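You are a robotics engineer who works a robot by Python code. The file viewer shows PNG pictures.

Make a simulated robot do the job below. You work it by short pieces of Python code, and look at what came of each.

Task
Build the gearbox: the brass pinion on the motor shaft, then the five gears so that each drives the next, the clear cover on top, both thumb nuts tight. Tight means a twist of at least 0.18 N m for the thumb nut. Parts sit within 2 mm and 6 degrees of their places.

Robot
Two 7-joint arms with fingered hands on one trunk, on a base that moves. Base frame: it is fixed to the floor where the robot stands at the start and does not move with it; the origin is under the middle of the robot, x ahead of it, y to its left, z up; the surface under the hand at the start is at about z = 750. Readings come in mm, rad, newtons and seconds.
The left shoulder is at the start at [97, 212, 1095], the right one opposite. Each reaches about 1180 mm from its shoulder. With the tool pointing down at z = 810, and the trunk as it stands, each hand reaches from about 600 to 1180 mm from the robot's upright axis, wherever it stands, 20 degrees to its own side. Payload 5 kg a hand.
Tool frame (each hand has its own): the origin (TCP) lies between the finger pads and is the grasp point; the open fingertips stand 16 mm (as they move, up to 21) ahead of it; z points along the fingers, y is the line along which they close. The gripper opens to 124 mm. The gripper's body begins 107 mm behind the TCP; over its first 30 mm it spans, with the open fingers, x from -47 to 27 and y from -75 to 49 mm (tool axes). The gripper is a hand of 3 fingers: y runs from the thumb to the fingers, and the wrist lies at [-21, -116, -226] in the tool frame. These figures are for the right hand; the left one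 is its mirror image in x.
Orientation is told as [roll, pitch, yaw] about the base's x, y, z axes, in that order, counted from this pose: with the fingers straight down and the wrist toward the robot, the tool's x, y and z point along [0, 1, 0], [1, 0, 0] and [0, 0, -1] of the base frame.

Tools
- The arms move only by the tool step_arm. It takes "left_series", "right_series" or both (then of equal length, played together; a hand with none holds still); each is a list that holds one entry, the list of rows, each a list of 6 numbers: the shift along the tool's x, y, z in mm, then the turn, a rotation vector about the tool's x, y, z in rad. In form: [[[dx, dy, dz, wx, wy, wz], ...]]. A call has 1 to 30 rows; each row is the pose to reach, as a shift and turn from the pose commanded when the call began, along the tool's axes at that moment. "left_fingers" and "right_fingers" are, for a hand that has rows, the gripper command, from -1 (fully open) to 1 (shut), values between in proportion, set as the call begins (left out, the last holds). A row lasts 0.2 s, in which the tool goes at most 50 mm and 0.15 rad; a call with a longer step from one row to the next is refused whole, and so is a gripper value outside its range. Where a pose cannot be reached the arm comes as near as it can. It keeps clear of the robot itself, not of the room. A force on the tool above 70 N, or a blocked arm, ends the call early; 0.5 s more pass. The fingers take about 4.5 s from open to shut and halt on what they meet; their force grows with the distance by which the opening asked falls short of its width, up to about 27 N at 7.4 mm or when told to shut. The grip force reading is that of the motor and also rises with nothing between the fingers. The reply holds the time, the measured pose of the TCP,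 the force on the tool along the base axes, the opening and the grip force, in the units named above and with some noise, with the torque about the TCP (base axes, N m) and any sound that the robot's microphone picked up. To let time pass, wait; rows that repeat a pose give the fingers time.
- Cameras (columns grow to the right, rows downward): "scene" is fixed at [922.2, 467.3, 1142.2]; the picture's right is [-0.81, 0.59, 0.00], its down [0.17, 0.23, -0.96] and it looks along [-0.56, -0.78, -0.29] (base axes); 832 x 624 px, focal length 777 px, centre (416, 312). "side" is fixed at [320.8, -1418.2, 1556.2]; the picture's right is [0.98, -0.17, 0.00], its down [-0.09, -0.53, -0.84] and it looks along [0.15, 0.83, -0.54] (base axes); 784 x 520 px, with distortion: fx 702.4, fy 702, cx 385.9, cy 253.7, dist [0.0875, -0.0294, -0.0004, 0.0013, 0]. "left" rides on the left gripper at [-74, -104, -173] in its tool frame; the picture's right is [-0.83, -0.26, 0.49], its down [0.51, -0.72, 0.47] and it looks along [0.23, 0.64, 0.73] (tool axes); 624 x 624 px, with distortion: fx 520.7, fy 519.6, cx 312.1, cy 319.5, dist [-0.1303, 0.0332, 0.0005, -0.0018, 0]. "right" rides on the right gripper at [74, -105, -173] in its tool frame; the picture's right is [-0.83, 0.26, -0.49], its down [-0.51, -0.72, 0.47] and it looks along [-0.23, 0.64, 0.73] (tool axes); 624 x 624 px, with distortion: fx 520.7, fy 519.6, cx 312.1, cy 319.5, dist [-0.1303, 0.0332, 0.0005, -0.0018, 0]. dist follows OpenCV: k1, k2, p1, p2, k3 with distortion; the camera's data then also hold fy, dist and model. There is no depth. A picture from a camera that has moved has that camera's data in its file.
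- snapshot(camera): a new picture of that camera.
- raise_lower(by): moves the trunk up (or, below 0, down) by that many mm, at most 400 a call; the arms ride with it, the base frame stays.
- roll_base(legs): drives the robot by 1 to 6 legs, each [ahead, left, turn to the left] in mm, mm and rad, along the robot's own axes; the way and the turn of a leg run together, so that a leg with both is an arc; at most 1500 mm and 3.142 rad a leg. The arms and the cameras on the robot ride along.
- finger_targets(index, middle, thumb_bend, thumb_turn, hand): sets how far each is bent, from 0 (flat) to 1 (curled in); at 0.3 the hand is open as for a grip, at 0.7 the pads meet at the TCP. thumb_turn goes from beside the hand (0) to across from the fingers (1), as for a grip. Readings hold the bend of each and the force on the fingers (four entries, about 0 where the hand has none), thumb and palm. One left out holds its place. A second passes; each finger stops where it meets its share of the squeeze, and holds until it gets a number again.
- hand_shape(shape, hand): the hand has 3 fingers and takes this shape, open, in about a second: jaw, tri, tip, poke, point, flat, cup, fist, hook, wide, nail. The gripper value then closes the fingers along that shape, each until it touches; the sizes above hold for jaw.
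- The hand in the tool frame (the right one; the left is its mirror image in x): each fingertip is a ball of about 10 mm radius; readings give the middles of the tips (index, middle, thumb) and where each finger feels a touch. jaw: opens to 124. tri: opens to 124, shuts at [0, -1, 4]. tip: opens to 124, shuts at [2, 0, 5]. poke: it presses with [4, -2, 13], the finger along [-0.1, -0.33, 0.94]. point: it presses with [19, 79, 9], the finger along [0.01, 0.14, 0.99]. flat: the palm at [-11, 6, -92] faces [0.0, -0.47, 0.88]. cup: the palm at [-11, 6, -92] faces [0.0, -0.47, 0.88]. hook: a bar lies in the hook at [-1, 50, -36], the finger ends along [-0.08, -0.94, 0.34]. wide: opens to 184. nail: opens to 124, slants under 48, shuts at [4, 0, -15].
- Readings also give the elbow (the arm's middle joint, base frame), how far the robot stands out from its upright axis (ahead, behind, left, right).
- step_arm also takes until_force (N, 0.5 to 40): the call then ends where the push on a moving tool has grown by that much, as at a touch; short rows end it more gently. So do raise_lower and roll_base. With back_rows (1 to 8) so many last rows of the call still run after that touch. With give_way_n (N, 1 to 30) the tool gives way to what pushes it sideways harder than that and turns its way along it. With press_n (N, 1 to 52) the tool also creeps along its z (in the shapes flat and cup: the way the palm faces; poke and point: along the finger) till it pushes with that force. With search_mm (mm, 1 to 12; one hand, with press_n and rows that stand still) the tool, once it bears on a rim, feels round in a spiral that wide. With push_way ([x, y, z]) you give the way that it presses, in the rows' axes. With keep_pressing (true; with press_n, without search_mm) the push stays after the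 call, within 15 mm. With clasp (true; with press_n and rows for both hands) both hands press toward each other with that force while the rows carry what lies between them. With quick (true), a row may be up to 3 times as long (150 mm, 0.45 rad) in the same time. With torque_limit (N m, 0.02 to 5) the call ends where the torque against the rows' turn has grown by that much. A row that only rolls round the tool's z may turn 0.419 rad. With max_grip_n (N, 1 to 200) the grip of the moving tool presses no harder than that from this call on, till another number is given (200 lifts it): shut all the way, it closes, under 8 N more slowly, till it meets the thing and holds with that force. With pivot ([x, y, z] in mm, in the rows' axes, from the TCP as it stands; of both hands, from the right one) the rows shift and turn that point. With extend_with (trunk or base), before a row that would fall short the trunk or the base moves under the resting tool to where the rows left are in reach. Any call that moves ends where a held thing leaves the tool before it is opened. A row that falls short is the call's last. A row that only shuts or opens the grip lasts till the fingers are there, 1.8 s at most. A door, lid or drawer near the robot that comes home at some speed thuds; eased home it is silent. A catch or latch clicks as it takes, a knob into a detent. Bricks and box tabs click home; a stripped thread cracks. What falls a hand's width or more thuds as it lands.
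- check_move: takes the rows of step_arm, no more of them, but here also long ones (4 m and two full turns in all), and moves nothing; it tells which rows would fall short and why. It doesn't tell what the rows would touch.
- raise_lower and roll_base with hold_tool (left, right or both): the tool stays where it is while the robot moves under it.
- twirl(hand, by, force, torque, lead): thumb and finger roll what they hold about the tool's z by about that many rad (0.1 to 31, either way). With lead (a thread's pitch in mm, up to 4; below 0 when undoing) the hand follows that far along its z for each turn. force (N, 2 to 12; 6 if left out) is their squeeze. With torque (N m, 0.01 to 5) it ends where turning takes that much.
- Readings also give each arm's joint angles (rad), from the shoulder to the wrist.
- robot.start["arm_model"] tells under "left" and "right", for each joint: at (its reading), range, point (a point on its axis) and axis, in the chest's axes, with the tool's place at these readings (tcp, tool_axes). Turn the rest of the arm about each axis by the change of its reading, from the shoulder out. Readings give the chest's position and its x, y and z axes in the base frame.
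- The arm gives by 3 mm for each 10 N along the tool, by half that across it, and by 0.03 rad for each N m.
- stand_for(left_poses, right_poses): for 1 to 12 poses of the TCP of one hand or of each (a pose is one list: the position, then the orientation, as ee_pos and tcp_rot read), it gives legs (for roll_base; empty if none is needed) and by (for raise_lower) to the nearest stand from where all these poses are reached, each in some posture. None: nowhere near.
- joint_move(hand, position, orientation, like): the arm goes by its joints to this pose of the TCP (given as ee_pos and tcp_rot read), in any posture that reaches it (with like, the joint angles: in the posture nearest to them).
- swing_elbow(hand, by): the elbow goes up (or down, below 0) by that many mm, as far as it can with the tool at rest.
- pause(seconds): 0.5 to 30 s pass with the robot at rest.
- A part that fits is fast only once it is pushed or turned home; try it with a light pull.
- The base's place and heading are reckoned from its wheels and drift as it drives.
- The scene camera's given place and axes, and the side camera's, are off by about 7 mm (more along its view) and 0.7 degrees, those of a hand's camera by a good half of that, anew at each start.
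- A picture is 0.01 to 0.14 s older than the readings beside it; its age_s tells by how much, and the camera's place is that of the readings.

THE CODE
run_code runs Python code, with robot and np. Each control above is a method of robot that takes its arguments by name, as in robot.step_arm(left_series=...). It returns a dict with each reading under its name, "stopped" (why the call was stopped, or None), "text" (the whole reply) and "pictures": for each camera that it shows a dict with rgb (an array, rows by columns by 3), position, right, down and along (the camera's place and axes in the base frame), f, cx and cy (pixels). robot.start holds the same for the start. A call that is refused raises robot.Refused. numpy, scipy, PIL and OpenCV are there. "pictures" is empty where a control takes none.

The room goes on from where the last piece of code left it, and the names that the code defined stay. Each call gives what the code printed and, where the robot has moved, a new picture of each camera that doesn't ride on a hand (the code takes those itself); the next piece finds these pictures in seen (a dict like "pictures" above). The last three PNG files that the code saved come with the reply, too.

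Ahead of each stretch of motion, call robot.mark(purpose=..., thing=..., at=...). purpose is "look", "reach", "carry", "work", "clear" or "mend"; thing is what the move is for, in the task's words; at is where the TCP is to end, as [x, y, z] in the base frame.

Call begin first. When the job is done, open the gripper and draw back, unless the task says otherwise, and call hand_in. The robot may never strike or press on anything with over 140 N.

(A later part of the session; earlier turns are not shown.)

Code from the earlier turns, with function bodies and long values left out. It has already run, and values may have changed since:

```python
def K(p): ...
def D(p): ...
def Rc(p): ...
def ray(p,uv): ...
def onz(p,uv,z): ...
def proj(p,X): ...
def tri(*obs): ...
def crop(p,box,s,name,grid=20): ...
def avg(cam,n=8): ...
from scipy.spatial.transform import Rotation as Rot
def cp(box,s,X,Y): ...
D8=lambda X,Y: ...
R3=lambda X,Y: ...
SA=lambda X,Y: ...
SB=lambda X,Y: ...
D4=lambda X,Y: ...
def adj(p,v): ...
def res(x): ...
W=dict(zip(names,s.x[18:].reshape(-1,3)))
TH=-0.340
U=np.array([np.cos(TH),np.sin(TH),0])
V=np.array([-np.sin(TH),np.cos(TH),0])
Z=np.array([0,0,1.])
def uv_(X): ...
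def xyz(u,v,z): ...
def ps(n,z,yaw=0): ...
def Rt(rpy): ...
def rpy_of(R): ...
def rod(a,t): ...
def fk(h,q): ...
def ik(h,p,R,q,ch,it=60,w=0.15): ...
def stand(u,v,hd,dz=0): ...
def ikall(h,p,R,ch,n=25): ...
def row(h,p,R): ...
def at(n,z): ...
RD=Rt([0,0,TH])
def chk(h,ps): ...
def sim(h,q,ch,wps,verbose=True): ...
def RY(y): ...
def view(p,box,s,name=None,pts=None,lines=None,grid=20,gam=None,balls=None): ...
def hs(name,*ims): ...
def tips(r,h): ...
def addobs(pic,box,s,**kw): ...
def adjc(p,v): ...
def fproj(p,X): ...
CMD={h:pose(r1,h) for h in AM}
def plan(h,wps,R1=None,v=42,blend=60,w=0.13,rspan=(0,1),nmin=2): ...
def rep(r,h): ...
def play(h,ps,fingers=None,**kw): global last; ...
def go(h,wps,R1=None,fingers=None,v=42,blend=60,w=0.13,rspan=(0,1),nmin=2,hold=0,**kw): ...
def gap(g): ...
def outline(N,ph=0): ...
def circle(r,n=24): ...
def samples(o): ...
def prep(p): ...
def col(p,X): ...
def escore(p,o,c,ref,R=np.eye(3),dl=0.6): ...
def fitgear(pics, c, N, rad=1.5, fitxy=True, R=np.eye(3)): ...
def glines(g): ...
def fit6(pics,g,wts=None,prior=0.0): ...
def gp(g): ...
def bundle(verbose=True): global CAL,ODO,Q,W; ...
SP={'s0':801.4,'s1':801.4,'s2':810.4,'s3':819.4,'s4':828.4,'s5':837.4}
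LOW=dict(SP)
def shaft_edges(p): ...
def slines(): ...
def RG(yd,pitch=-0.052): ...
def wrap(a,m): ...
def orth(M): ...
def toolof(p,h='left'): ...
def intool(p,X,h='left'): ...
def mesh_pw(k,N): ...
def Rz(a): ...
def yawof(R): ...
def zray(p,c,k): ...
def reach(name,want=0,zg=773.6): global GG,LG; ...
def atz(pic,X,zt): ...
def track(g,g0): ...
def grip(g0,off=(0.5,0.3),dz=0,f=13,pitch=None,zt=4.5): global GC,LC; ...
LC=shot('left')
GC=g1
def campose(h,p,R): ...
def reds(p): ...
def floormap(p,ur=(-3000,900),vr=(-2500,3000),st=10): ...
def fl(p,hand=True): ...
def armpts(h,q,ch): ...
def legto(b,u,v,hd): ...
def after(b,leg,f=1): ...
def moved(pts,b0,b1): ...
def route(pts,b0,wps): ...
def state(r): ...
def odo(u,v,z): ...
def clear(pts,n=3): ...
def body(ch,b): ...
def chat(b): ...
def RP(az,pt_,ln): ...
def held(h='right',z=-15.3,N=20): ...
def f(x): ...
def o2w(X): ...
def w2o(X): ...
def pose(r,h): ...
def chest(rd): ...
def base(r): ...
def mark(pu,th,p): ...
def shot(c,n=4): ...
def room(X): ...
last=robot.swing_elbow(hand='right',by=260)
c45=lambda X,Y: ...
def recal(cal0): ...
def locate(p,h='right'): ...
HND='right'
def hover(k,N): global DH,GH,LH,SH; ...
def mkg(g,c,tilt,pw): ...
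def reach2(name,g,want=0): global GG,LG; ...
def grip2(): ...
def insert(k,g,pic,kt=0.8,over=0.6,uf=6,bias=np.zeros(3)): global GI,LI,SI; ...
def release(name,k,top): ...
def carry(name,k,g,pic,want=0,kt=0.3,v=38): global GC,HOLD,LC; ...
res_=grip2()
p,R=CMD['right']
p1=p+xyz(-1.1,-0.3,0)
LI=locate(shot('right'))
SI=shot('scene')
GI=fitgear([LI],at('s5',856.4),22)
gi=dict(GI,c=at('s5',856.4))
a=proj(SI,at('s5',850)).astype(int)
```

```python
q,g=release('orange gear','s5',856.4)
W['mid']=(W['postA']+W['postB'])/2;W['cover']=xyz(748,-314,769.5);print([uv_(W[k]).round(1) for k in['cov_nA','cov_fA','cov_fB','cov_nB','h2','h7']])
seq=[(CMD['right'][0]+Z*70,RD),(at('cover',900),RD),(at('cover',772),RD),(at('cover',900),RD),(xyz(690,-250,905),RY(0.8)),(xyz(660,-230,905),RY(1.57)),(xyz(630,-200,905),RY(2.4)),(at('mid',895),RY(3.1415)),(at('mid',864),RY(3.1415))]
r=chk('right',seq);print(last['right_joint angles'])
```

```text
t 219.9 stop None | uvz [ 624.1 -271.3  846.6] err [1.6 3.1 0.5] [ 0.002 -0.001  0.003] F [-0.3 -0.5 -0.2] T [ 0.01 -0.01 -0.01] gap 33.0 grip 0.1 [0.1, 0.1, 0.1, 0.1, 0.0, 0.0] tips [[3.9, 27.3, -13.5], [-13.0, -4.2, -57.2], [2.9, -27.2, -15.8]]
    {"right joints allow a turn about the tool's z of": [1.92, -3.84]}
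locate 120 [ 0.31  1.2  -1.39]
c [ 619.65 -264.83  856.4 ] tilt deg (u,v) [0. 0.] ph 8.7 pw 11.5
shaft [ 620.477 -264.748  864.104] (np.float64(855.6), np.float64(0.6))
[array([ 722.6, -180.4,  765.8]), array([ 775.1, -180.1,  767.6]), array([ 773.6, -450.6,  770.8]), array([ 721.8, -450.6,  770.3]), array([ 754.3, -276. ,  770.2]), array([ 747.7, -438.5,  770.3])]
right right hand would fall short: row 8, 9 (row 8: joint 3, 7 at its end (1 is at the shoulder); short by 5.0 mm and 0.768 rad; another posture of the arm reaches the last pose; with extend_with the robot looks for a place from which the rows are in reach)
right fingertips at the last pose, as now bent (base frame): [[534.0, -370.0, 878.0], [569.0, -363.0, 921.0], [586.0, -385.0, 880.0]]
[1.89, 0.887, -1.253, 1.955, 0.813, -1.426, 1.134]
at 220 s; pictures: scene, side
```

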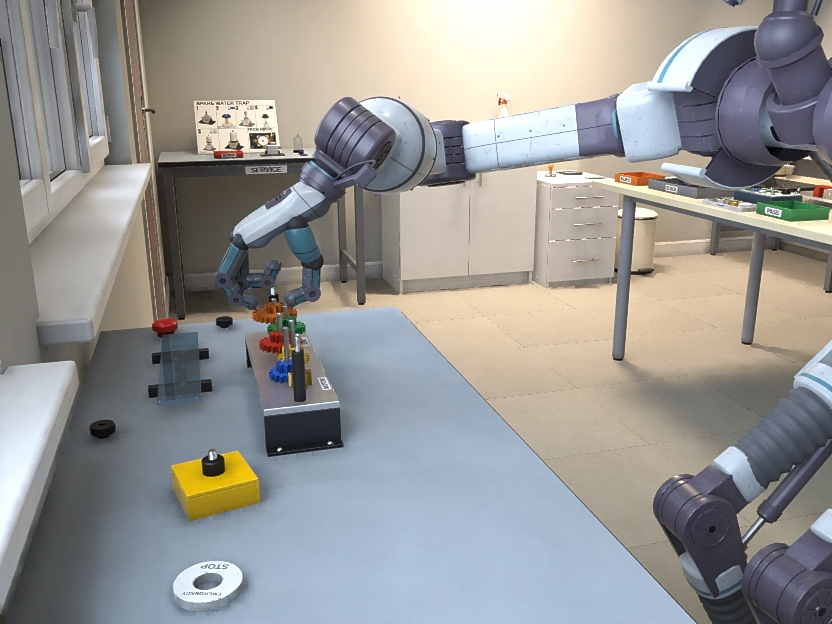

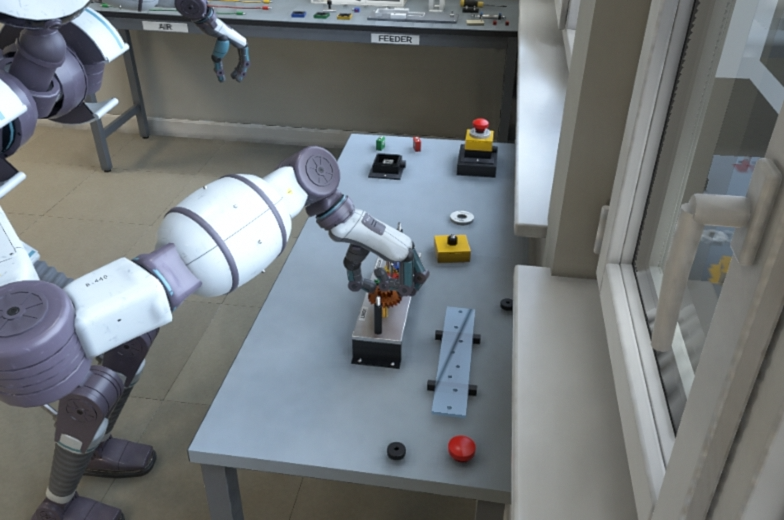

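```python
def chk2(h,ps):
    r=robot.check_move(**{h+'_series':[[row(h,p,R) for p,R in ps]]}); return r['text'].split('\n')[0][:230]
pre=[(CMD['right'][0]+Z*70,RD),(at('cover',900),RD),(at('cover',772),RD),(at('cover',880),RD)]
def turn(p0,p1,a0,a1,n=8): return [(p0+(p1-p0)*t,RY(a0+(a1-a0)*t)) for t in np.linspace(0,1,n+1)[1:]]
M9=at('mid',900);fin=[(at('mid',864),RY(np.pi))]
print('A',chk2('right',pre+[(M9,RD)]+turn(M9,M9,0,np.pi)+fin))
print('B',chk2('right',pre+turn(xyz(690,-290,900),M9,0,np.pi)+fin))
print('C',chk2('right',pre+turn(xyz(690,-290,900),xyz(616,-260,900),0,1.,3)+turn(xyz(616,-260,900),M9,1.,np.pi)+fin))
print('D',chk2('right',pre[:1]+turn(M9,M9,0,np.pi)+fin))
print('E',chk2('right',pre+[(M9,RD)]+turn(M9,M9,0,-np.pi)+fin))
for q,m,el in ikall('right',at('mid',870),RY(np.pi),chest(last),n=40)[:6]: print(q.round(2),round(m,2),uv_(el).round())
```

```text
A right hand would fall short: row 13, 14 (row 13: joint 3, 7 at its end (1 is at the shoulder); short by 2.0 mm and 0.785 rad; another posture of the arm reaches the last pose; with extend_with the robot looks for a place from whic
B right hand would fall short: row 12, 13 (row 12: joint 3, 7 at its end (1 is at the shoulder); short by 3.0 mm and 0.785 rad; another posture of the arm reaches the last pose; with extend_with the robot looks for a place from whic
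C right hand would fall short: row 15, 16 (row 15: joint 3, 7 at its end (1 is at the shoulder); short by 2.0 mm and 0.785 rad; another posture of the arm reaches the last pose; with extend_with the robot looks for a place from whic
D right hand would fall short: row 9, 10 (row 9: joint 3, 7 at its end (1 is at the shoulder); short by 1.0 mm and 0.785 rad; another posture of the arm reaches the last pose; with extend_with the robot looks for a place from which 
E right hand would fall short: row 12, 13, 14 (row 12: joint 3, 7 at its end (1 is at the shoulder); short by 1.0 mm and 0.401 rad; another posture of the arm reaches the last pose; with extend_with the robot looks for a place from 
[ 2.34  0.37 -1.87  1.12 -0.89  1.89  0.78] 0.12 [ 387. -438. 1155.]
[ 2.24  0.39 -1.67  1.12  2.12 -1.97 -2.3 ] 0.03 [ 388. -445. 1117.]
at 220 s; pictures: scene, side
```

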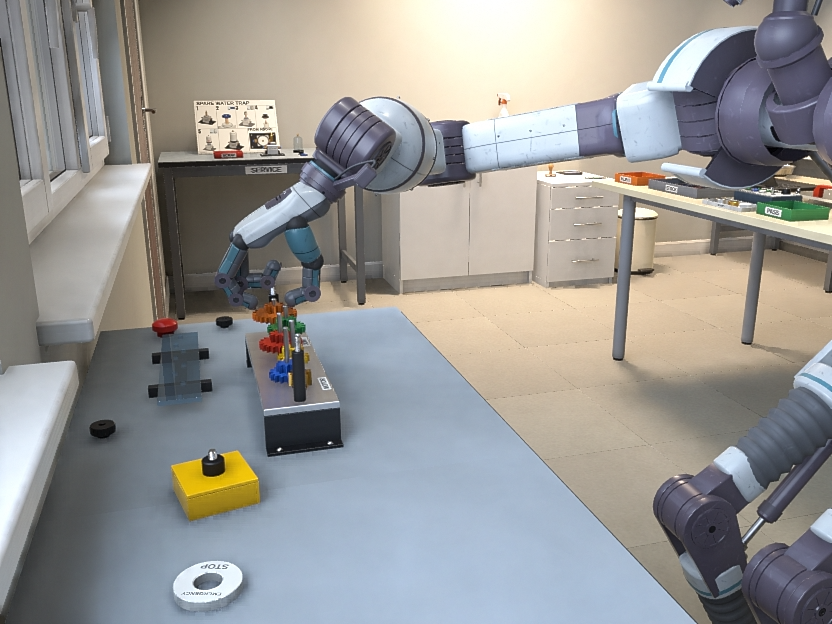

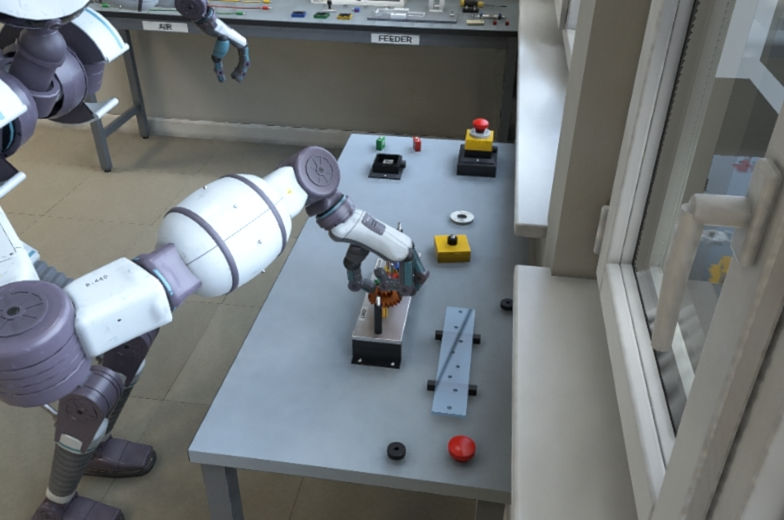

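```python
def rows(h,ps):
    out=[];prev=np.zeros(3)
    for p,R in ps:
        r=np.array(row(h,p,R));a=np.linalg.norm(r[3:])
        if a>1:
            alt=r[3:]*(1-2*np.pi/a)
            if np.linalg.norm(alt-prev)<np.linalg.norm(r[3:]-prev): r[3:]=alt
        prev=r[3:];out.append([float(x) for x in r])
    return out
def chk2(h,ps):
    r=robot.check_move(**{h+'_series':[rows(h,ps)]}); return r['text'].split('\n')[0][:260]
def play(h,ps,fingers=None,**kw):
    global last
    for i in range(0,len(ps),30):
        ch=ps[i:i+30];a={h+'_series':[rows(h,ch)]}
        if fingers is not None and i==0: a[h+'_fingers']=float(fingers)
        r=last=robot.step_arm(**a,**kw)
        if r['stopped'] or 'press_n' in kw or 'give_way_n' in kw: CMD[h]=(pose(r,h)[0],ch[-1][1] if not r['stopped'] and 'give_way_n' not in kw else (CMD[h][1] if np.allclose(ch[-1][1],CMD[h][1]) and 'give_way_n' not in kw else pose(r,h)[1]))
        else: CMD[h]=ch[-1]
        rep(r,h)
        if r['stopped']: break
    return r
print('B',chk2('right',pre+turn(xyz(690,-290,900),at('mid',895),0,np.pi)+fin+[(at('mid',885),RY(np.pi+.06)),(at('mid',885),Rt([0,0.05,TH+np.pi])),(at('mid',885),Rt([0,-0.05,TH+np.pi]))]))
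```

```text
B every row is in reach
at 220 s; pictures: scene, side
```

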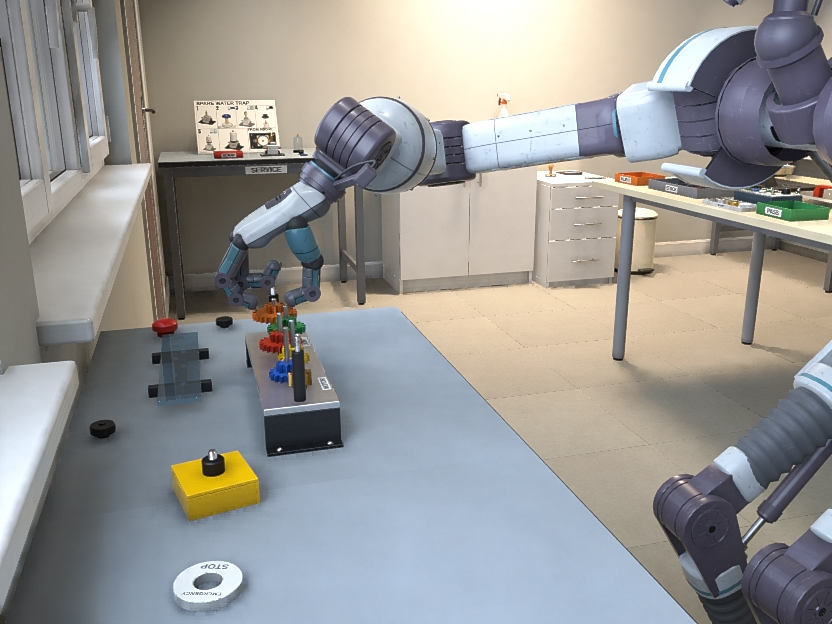

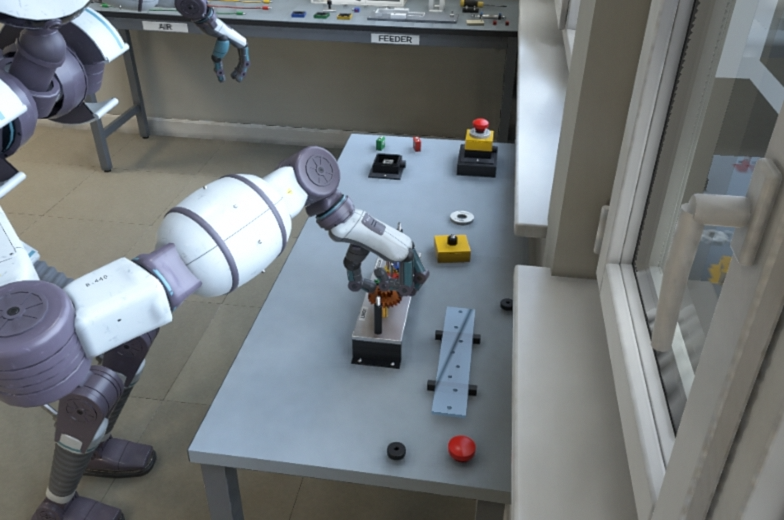

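```python
p,R=CMD['right'];RC=RG(0,-0.03)
mark('reach','clear cover',at('cover',772))
go('right',[p+Z*60,xyz(690,-300,905)],RC,blend=30,rspan=(0.3,1))
last=robot.hand_shape(shape='tri',hand='right')
C0=locate(shot('right',6))
go('right',[xyz(738,-313,880),at('cover',795)],RC,fingers=gap(64),blend=40,nmin=10,hold=1)
C1=shot('right',8);SC=shot('scene',8);DC=shot('side',8);rC=last
B=[(t,9.3) for t in tips(last,'right')]
view(C1,(20,190,420,520),3.2,'a.png',pts=[W[k] for k in['cov_nA','cov_fA','h2','h3']],gam=0.8)
hs('b.png',view(SC,(130,300,240,415),6.5,balls=B,grid=10),view(DC,(410,295,500,425),6,balls=B,grid=10));
```

```text
t 221.7 stop None | uvz [ 690.7 -299.4  905.5] err [0.7 0.6 0.5] [-0.004  0.003  0.003] F [-0.3 -0.1  0.7] T [0.02 0.04 0.02] gap 33.1 grip 0.1 [0.1, 0.0, 0.0, 0.1, 0.0, 0.0] tips [[3.9, 27.3, -13.5], [-13.0, -4.2, -57.2], [2.9, -27.2, -15.8]]
    {"right joints allow a turn about the tool's z of": [2.443, -3.491]}
locate 44 [ 2.25 -0.13 -0.34]
t 225.1 stop None | uvz [ 749.  -313.5  795.8] err [1.  0.5 0.8] [-0.004  0.003  0.003] F [ 0.8  0.5 -0.1] T [ 0.03 -0.01  0.02] gap 63.4 grip 0.0 [0.0, 0.0, 0.0, 0.1, 0.0, 0.0] tips [[11.7, 41.3, 5.0], [-11.9, 42.6, 4.8], [-0.3, -44.0, 3.9]]
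    {"right joints allow a turn about the tool's z of": [2.793, -2.443]}
at 225 s; pictures: scene, side, a.png, b.png
```

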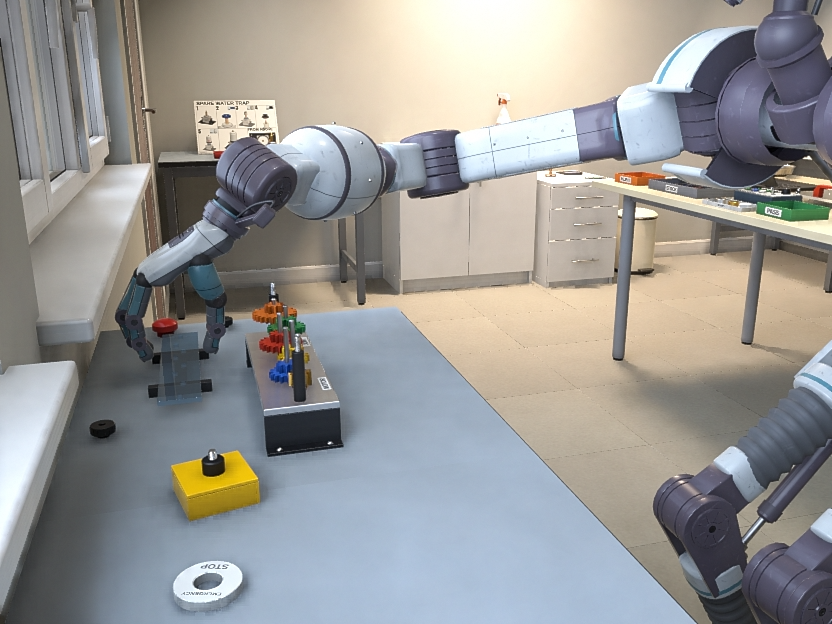

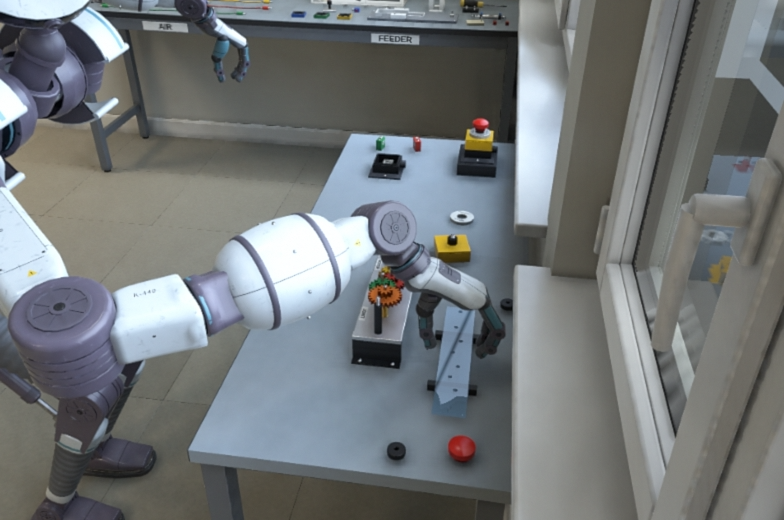

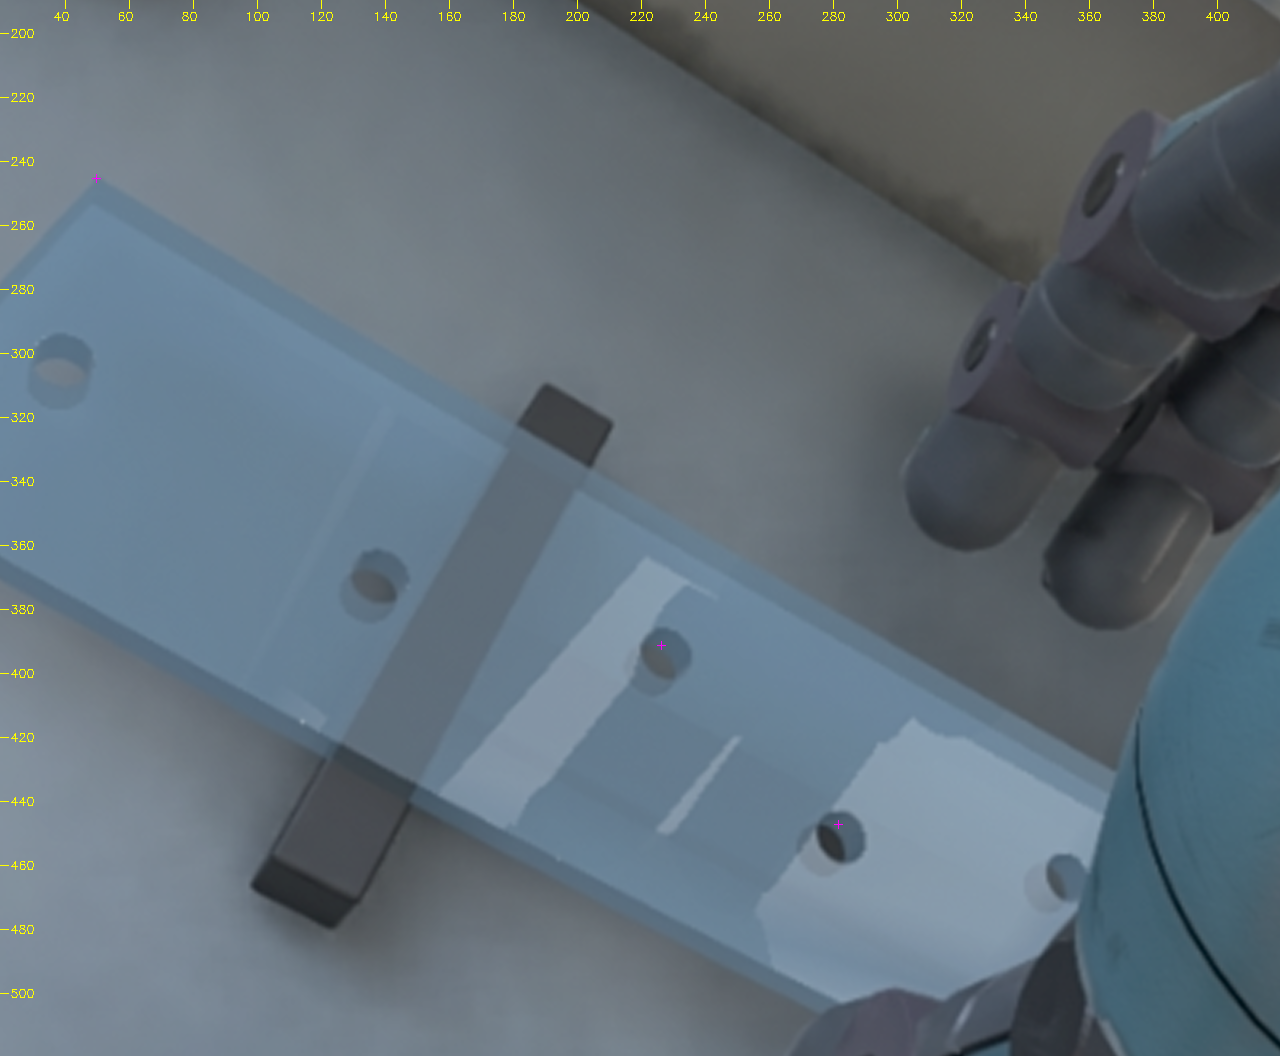

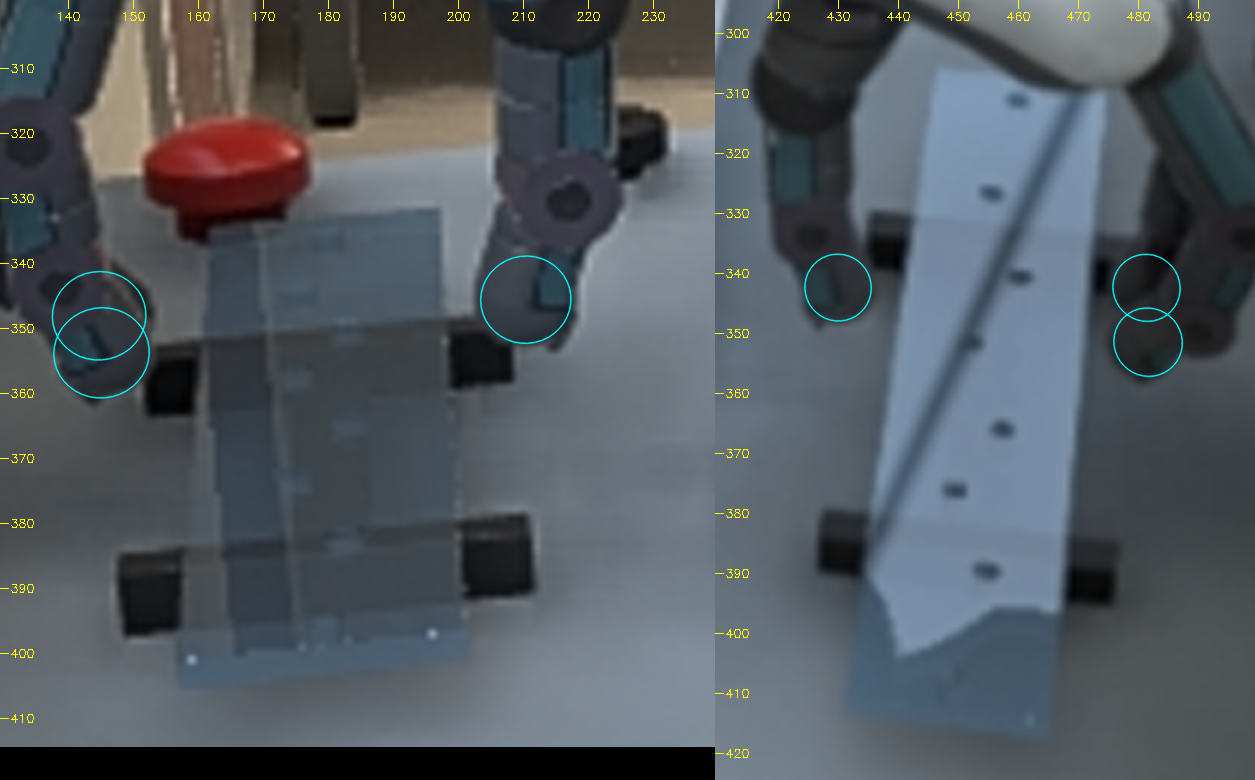

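```python
S=shot('scene');Dd=shot('side');C1=shot('right')
view(S,(0,0,832,624),1.5,'a.png',grid=50)
view(C1,(0,0,624,624),1.7,'b.png',grid=50)
c=proj(Dd,at('cover',780)); view(Dd,(c[0]-140,c[1]-120,c[0]+140,c[1]+100),4,'c.png')
print(last.keys())
print(last['text'])
```

```text
dict_keys(['stopped', 'text', 'time_s', 'left_ee_pos', 'left_tcp_rot', 'left_wrist_force', 'left_torque', 'left_finger_gap', 'left_gripper_force', 'left_shape', 'left_bend', 'left_finger forces', 'left_fingertips', 'left_joint angles', 'left_elbow', 'right_ee_pos', 'right_tcp_rot', 'right_wrist_force', 'right_torque', 'right_finger_gap', 'right_gripper_force', 'right_shape', 'right_bend', 'right_finger forces', 'right_fingertips', 'right_joint angles', 'right_elbow', "right joints allow a turn about the tool's z of", 'trunk travel left (down, up)', 'robot x, y, heading', 'stands out', 'chest position', 'chest axes', 'pictures'])
time_s: 225.1
left_ee_pos: [243.4, 663.3, 872.8]
left_tcp_rot: [0.136, 0.105, 0.644]
left_wrist_force: [0.3, -1.1, 0.1]
left_torque: [0.0, 0.01, 0.01]
left_finger_gap: 30.5
left_gripper_force: 0.0
left_shape: tri
left_bend: [0.6, 0.6, 0.6, 1.0]
left_finger forces: [0.0, 0.0, 0.0, 0.0, 0.1, 0.1]
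left_fingertips: [[-13.1, 23.4, 5.1], [11.7, 24.4, 3.7], [0.2, -26.2, 3.4]]
left_joint angles: [1.803, 2.445, -1.484, 2.098, 1.276, -0.913, 0.719]
left_elbow: [-244.3, 523.7, 1230.9]
right_ee_pos: [649.6, -534.7, 795.8]
right_tcp_rot: [-0.004, -0.027, -0.301]
right_wrist_force: [0.9, 0.2, -0.1]
right_torque: [0.03, -0.02, 0.02]
right_finger_gap: 63.4
right_gripper_force: 0.0
right_shape: tri
right_bend: [0.49, 0.49, 0.5, 1.0]
right_finger forces: [0.0, 0.0, 0.0, 0.1, 0.0, 0.0]
right_fingertips: [[11.7, 41.3, 5.0], [-11.9, 42.6, 4.8], [-0.3, -44.0, 3.9]]
right_joint angles: [1.874, 0.791, -1.267, 1.562, 0.855, -1.169, 0.852]
right_elbow: [118.7, -686.8, 993.9]
right joints allow a turn about the tool's z of: [2.793, -2.443]
trunk travel left (down, up): [-286.0, 277.0]
robot x, y, heading: [-171.6, -60.1, -0.262]
stands out: [1000.0, 310.0, 879.0, 618.0]
chest position: [-95.7, -81.3, 1108.8]
chest axes: [[0.7851, -0.2116, -0.5821], [0.2602, 0.9655, 0.0], [0.562, -0.1515, 0.8131]]
at 225 s; pictures: a.png, b.png, c.png
```

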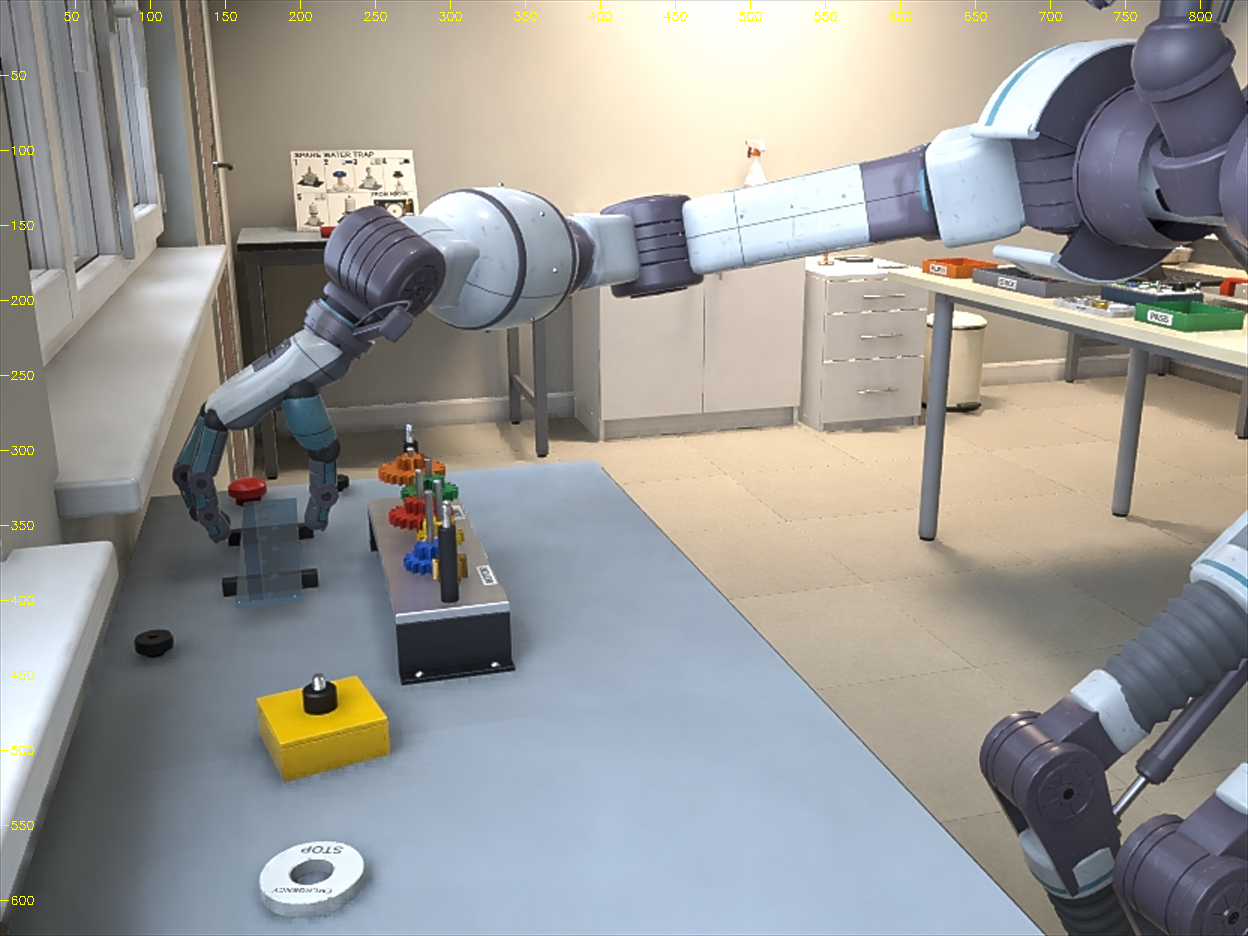

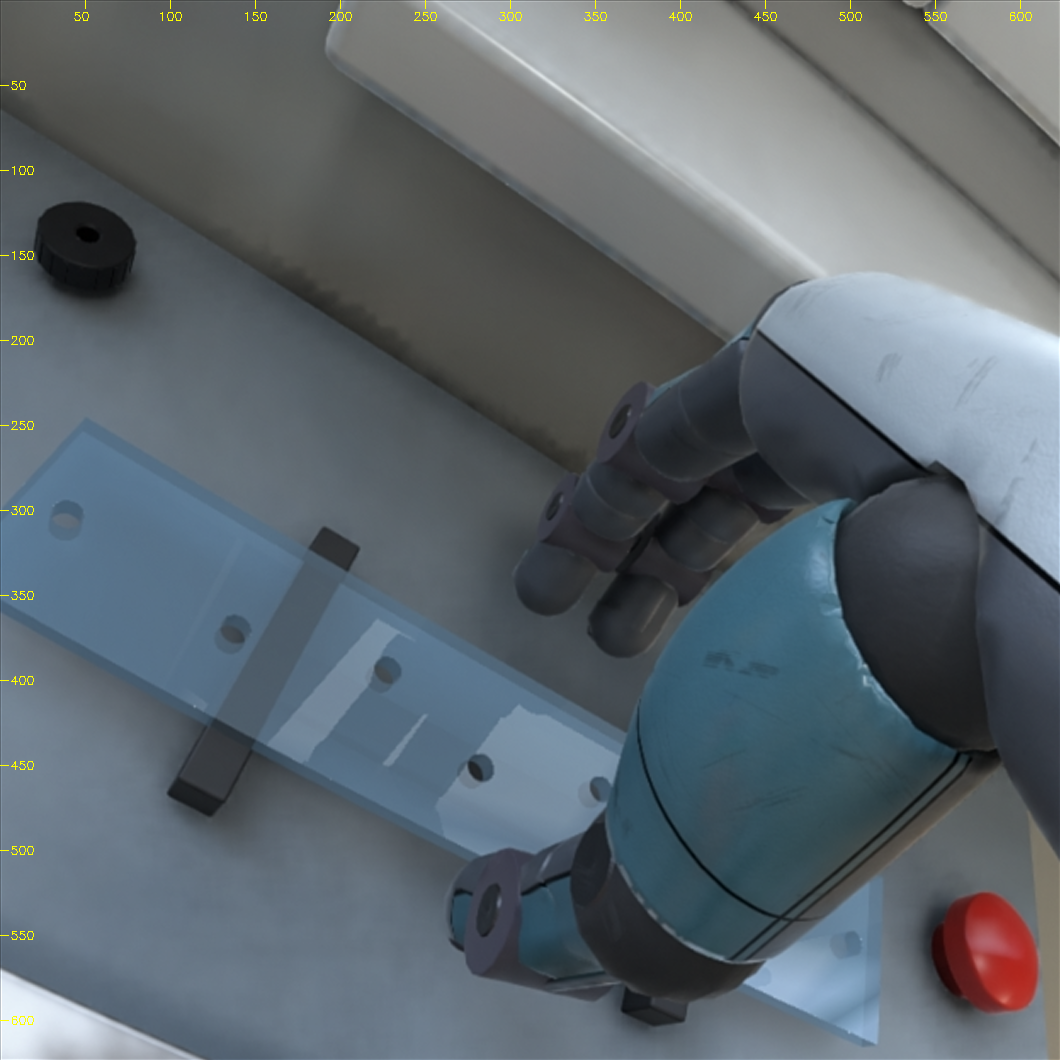

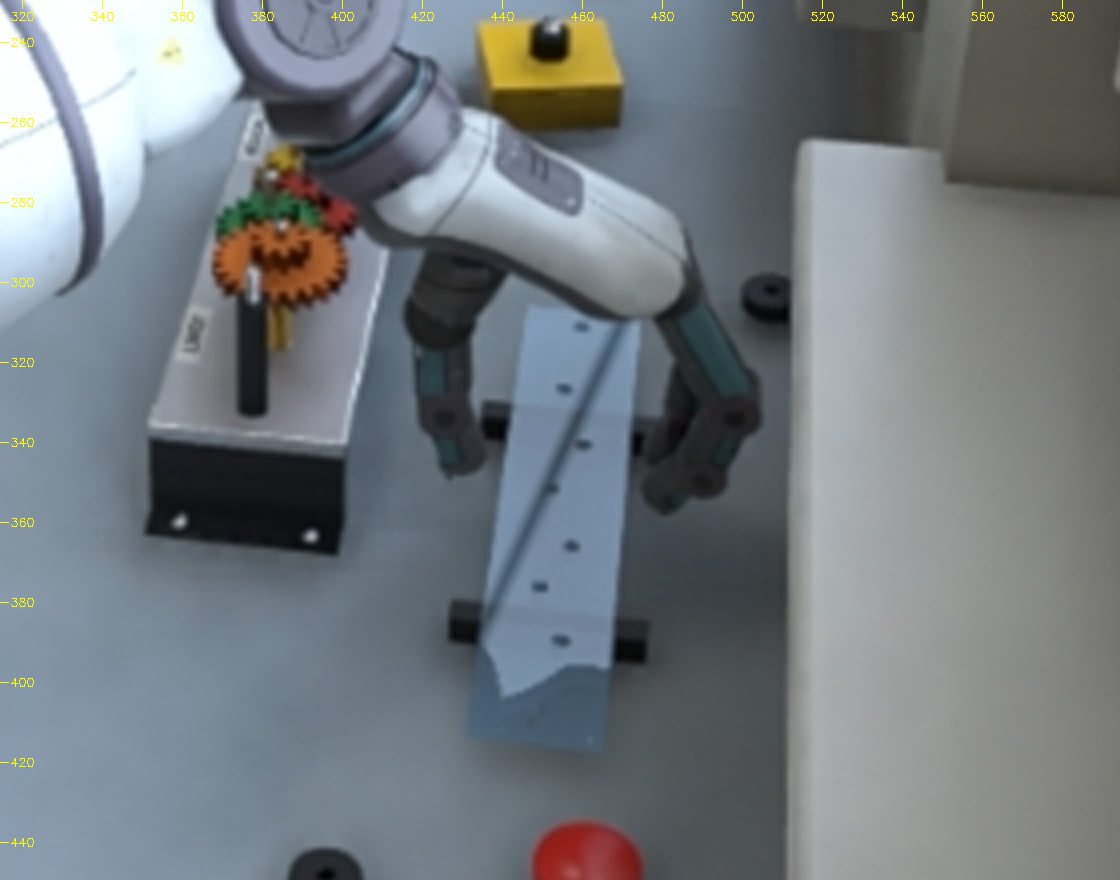

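```python
print({k:uv_(v).round(1) for k,v in W.items()})
hs('a.png',view(C1,(430,500,530,624),8,gam=0.8,grid=10),view(C1,(0,230,100,354),8,gam=0.8,grid=10))
c=proj(S,xyz(748,-180,768));view(S,(c[0]-50,c[1]-90,c[0]+50,c[1]+20),9,'b.png',grid=10)
```

```text
{'postB': array([ 616. , -311.1,  874.6]), 's5': array([ 620.5, -264.7,  864.1]), 's4': array([ 609.9, -227.7,  864.1]), 's3': array([ 621.5, -195.9,  864.1]), 's2': array([ 610.3, -161.3,  864.1]), 's1': array([ 621.1, -134.8,  864.1]), 's0': array([ 610.5, -105.2,  864.1]), 'postA': array([616.5, -65. , 874.3]), 'c_far_B': array([ 657.1, -327.6,  800.6]), 'c_near_B': array([ 573.8, -327.7,  800.1]), 'c_far_A': array([657.9, -49.1, 800.6]), 'c_near_A': array([575.1, -48.8, 800.1]), 'scr1': array([ 643.7, -335.6,  754.3]), 'scr2': array([ 587.4, -335.4,  754.6]), 'cov_nA': array([ 722.6, -180.4,  765.8]), 'cov_fA': array([ 775.1, -180.1,  767.6]), 'cov_fB': array([ 773.6, -450.6,  770.8]), 'cov_nB': array([ 721.8, -450.6,  770.3]), 'h7': array([ 747.7, -438.5,  770.3]), 'h6': array([ 753.6, -398.5,  770.5]), 'h5': array([ 743.2, -369.1,  770.4]), 'h4': array([ 754.2, -342.1,  770.3]), 'h3': array([ 743.1, -307.8,  770.4]), 'h2': array([ 754.3, -276. ,  770.2]), 'nut1': array([ 833.9, -142.4,  765.5]), 'nut2': array([ 678.1, -527.5,  765.5]), 'green': array([ 464.3, -426.6,  769.9]), 'blue': array([ 466.6, -136.5,  769.8]), 'brass': array([462.3,  99.9, 766.6]), 'red': array([476.8, 186.6, 768.4]), 'yellow': array([578.5, 206.7, 769.2]), 'orange': array([602.7,  38.3, 769.4]), 'cover': array([ 748. , -314. ,  769.5]), 'mid': array([ 616.3, -188. ,  874.5]), 's0_b': array([ 610.5, -105.2,  801.3]), 's1_b': array([ 621.1, -134.8,  801.7]), 's3_b': array([ 621.5, -195.9,  819.4]), 'held5': array([ 611.1, -108.3,  886.7])}
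at 225 s; pictures: a.png, b.png
```

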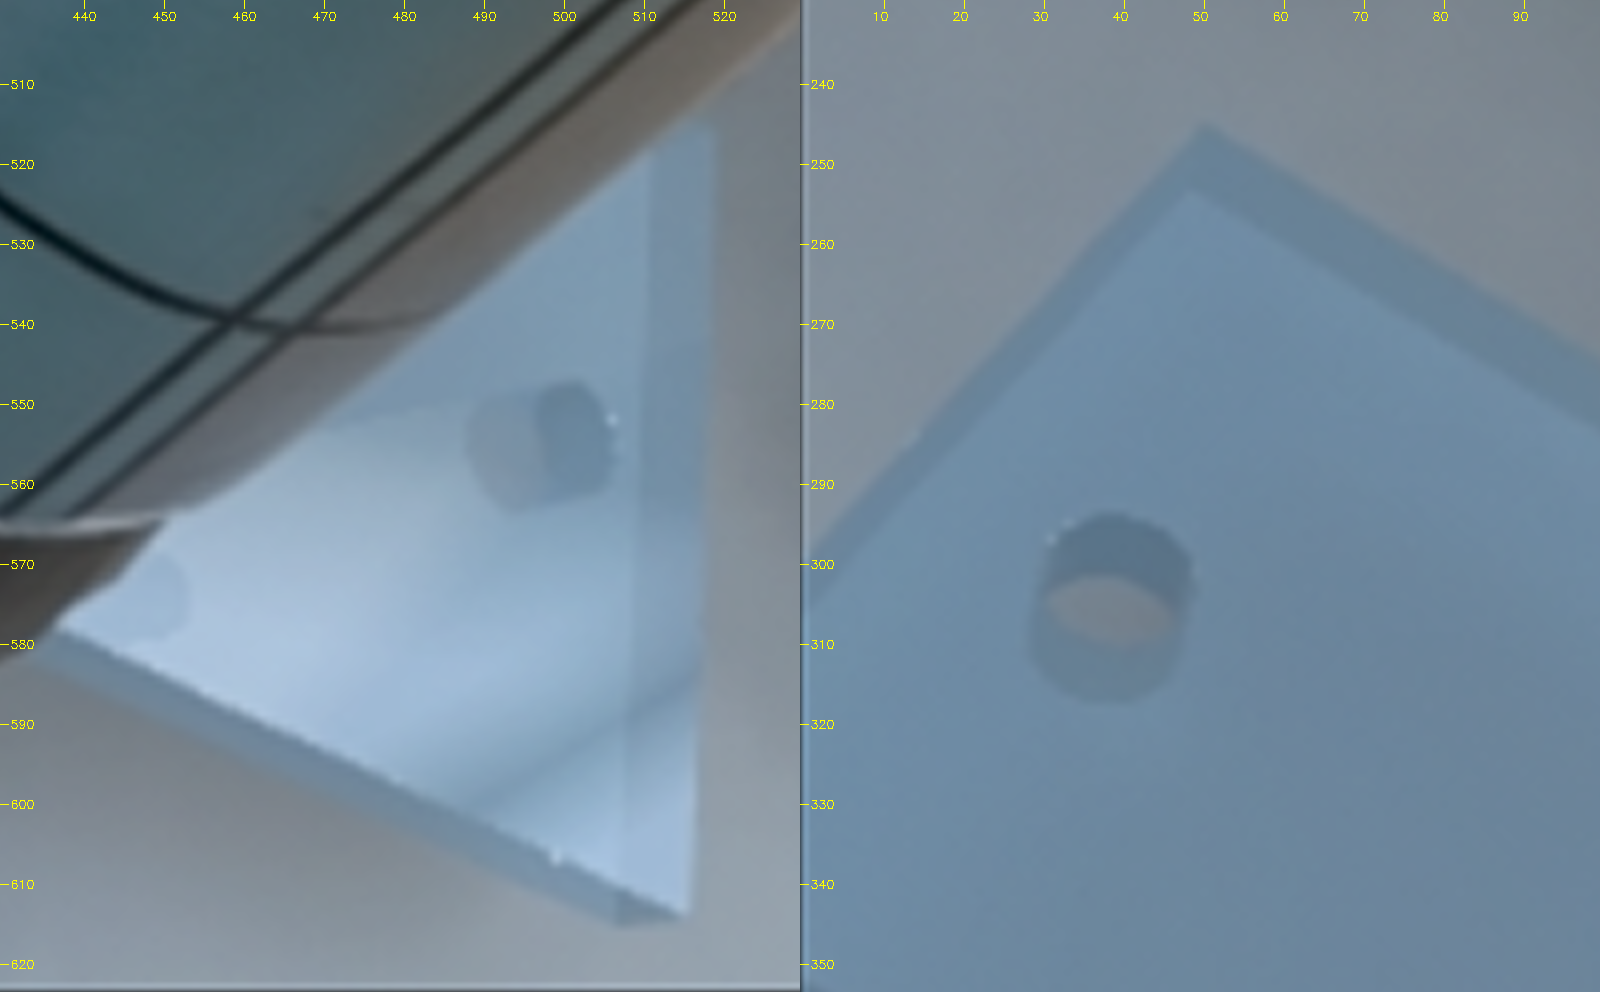

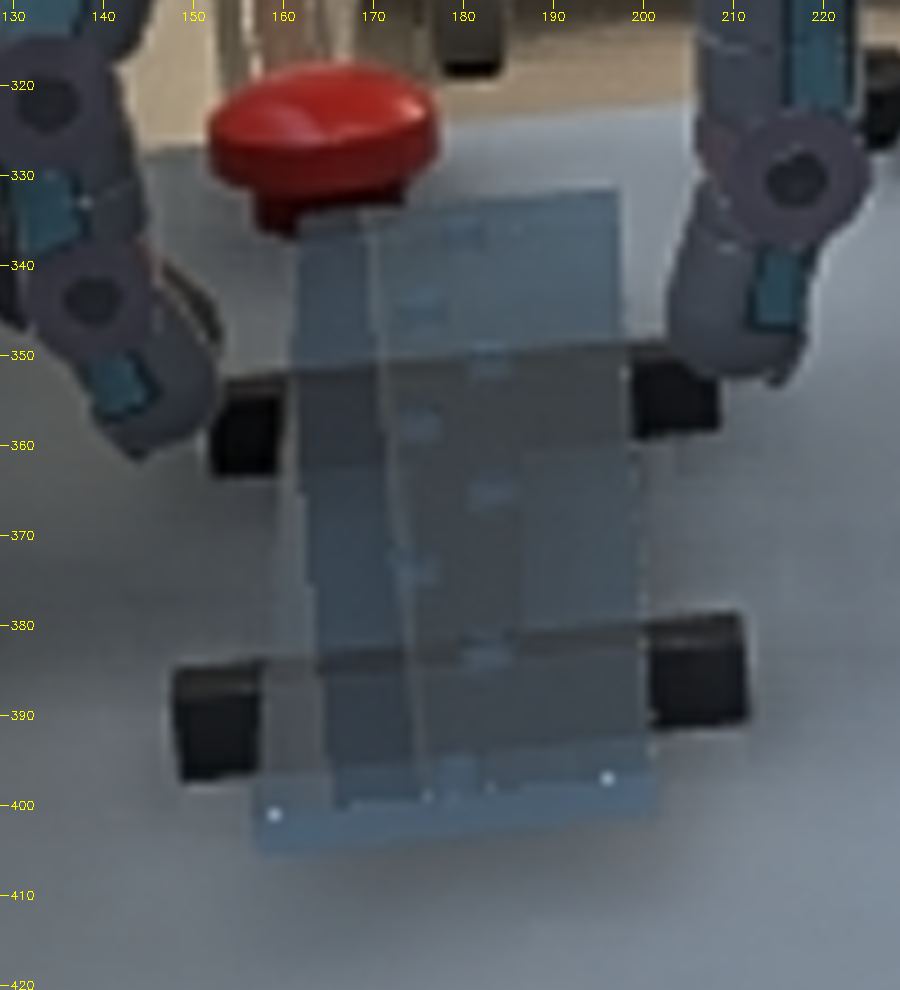

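```python
from scipy.optimize import least_squares
names=['postB','s5','s4','s3','s2','s1','s0','postA']
HP=np.array([np.r_[(uv_(W[n])-uv_(W['mid']))[:2],0] for n in names]);print(HP.round(1))
top={0:(38.9,301.8),1:(138,369.5),2:(227.5,394),3:(282.5,451),4:(353.5,464),7:(501.5,554.3)}
bot={0:(37.7,309.5),1:(135,375.5),2:(223,399),3:(277,455.5),4:(347,467),7:(493,556.3)}
B=np.array([U,V,Z]).T
def cw(x,P): return xyz(*x[:3])+(B@Rot.from_rotvec(x[3:6]).as_matrix()@Rz(np.pi)@np.atleast_2d(P).T).T
def res(x):
    t,hw,hl=x[6:9]
    r=[fproj(C1,cw(x,HP[k]))[0]-v for k,v in top.items()]+[fproj(C1,cw(x,HP[k]-[0,0,t]))[0]-v for k,v in bot.items()]
    r+=[fproj(C1,cw(x,[-hw,-hl,0]))[0]-(50.2,244.7),fproj(C1,cw(x,[-hw,-hl,-t]))[0]-(48.5,253.2),fproj(C1,cw(x,[hw,hl,0]))[0]-(515.7,614),fproj(C1,cw(x,[hw,hl,-t]))[0]-(506.7,615.5)]
    return np.concatenate(r)
s=least_squares(res,[748,-315,769.5,0,0,0,4,26,135.5]);print(s.x.round(3),np.abs(s.fun).max())
s=least_squares(lambda x:np.r_[res(x),x[3:5]*300],[748,-315,769.5,0,0,0,4,26,135.5]);print(s.x.round(3),s.fun.round(1))
print('tool',uv_(toolof(C1,'right')[0]).round(1),'cover top centre in tool',intool(C1,xyz(*s.x[:3]),'right').round(1))
# scene: near end face
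for q in [(157,401),(157,405.7),(201.3,396.5),(201.3,401.3),(149,397.5),(211.5,391),(148,387),(211,381)]:
    o,d=ray(S,q); vv=-179.6 if q[0] in(157,201.3) else -239; X=o+d*(vv-o@V)/(d@V);print(q,uv_(X).round(1))
```

```text
[[  -0.2 -123.1    0. ]
 [   4.2  -76.7    0. ]
 [  -6.4  -39.7    0. ]
 [   5.3   -7.9    0. ]
 [  -6.    26.8    0. ]
 [   4.8   53.2    0. ]
 [  -5.8   82.9    0. ]
 [   0.2  123.1    0. ]]
[ 746.227 -316.406  771.521    0.005    0.01     0.001    5.663   26.309
  134.789] 0.4993809876678199
[ 746.286 -316.378  771.41     0.002    0.      -0.001    5.736   26.209
  134.88 ] [ 0.4  0.2  0.2  0.4  0.1 -0.1 -0.   0.4 -0.1 -0.2  0.3  0.1  0.  -0.2
 -0.3  0.2 -0.5 -0.2 -0.6 -0.2 -0.5  0.2  0.5 -0.   0.2  0.1  0.1 -0.5
  0.1  0.   0.2 -0.5  0.5  0. ]
tool [ 747.  -313.9  796.8] cover top centre in tool [-2.3 -1.4 25.3]
(157, 401) [ 774.1 -179.6  771.4]
(157, 405.7) [ 774.7 -179.6  765.3]
(201.3, 396.5) [ 722.3 -179.6  770.9]
(201.3, 401.3) [ 722.8 -179.6  764.6]
(149, 397.5) [ 787.1 -239.   753.5]
(211.5, 391) [ 709.3 -239.   753.2]
(148, 387) [ 786.9 -239.   768. ]
(211, 381) [ 708.9 -239.   767.1]
at 225 s; pictures: none, as the robot has not moved
```

```python
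h='right'
p=xyz(748,-315.5,771)
mark('reach','clear cover',p)
go(h,[p],v=10,hold=1)
r=play(h,[CMD[h]]*4,fingers=1,max_grip_n=12)
print(r['text'])
C2=shot('right');S=shot('scene');Dd=shot('side')
c=proj(S,xyz(748,-315,768));a=view(S,(c[0]-55,c[1]-50,c[0]+55,c[1]+50),7,grid=10)
hs('a.png',a,view(C2,(0,200,624,624),1.6,grid=50))
```

```text
t 226.2 stop None | uvz [ 747.3 -313.1  771.8] err [-0.7  2.4  0.8] [-0.004  0.003  0.003] F [-0.2 -0.3 -0.6] T [-0.01  0.04 -0.01] gap 63.4 grip 0.0 [0.0, 0.0, 0.0, 0.0, 0.1, 0.0] tips [[11.7, 41.3, 5.0], [-11.9, 42.6, 4.8], [-0.3, -44.0, 3.9]]
    {"right joints allow a turn about the tool's z of": [2.793, -2.443]}
t 228.0 stop None | uvz [ 747.4 -313.1  771.9] err [-0.6  2.4  0.9] [-0.004  0.003  0.003] F [-0.2 -0.4  0.3] T [-0.02  0.   -0.02] gap 46.8 grip 12.0 [5.8, 5.5, 0.1, 0.0, 11.0, 0.0] tips [[12.7, 33.1, 5.1], [-12.4, 32.9, 4.7], [0.3, -35.3, 3.6]]
    {'left_mean force': [-0.14, 0.14, -0.24], 'right_mean force': [-0.06, 0.01, 0.15], 'right_touch': [[10.7, 25.3, 4.7], [-12.2, 25.3, 5.1], [-0.4, -27.1, 3.8]], "right joints allow a turn about the tool's z of": [2.793, -2.443]}
time_s: 228.0
left_ee_pos: [243.5, 663.3, 872.8]
left_tcp_rot: [0.136, 0.105, 0.644]
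left_wrist_force: [0.1, -0.2, 0.4]
left_mean force: [-0.14, 0.14, -0.24]
left_torque: [0.01, -0.03, 0.01]
left_finger_gap: 30.5
left_gripper_force: 0.0
left_shape: tri
left_bend: [0.6, 0.6, 0.6, 1.0]
left_finger forces: [0.0, 0.1, 0.1, 0.0, 0.1, 0.0]
left_fingertips: [[-13.1, 23.4, 5.1], [11.7, 24.4, 3.7], [0.2, -26.2, 3.4]]
left_joint angles: [1.803, 2.445, -1.484, 2.098, 1.276, -0.913, 0.719]
left_elbow: [-244.3, 523.7, 1230.9]
right_ee_pos: [648.2, -533.9, 771.9]
right_tcp_rot: [-0.004, -0.027, -0.301]
right_wrist_force: [-0.3, -0.3, 0.3]
right_mean force: [-0.06, 0.01, 0.15]
right_torque: [-0.02, 0.01, -0.02]
right_finger_gap: 46.8
right_gripper_force: 12.0
right_shape: tri
right_bend: [0.55, 0.55, 0.55, 1.0]
right_finger forces: [5.8, 5.5, 0.1, 0.0, 11.0, 0.0]
right_fingertips: [[12.7, 33.1, 5.1], [-12.4, 32.9, 4.7], [0.3, -35.3, 3.6]]
right_touch: [[10.7, 25.3, 4.7], [-12.2, 25.3, 5.1], [-0.4, -27.1, 3.8]]
right_joint angles: [1.841, 0.787, -1.269, 1.555, 0.827, -1.143, 0.862]
right_elbow: [115.1, -686.2, 983.7]
right joints allow a turn about the tool's z of: [2.793, -2.443]
trunk travel left (down, up): [-286.0, 277.0]
robot x, y, heading: [-171.6, -60.1, -0.262]
stands out: [994.0, 310.0, 879.0, 617.0]
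chest position: [-95.6, -81.3, 1108.8]
chest axes: [[0.7851, -0.2116, -0.5821], [0.2602, 0.9655, 0.0], [0.5621, -0.1515, 0.8131]]
at 228 s; pictures: scene, side, a.png
```

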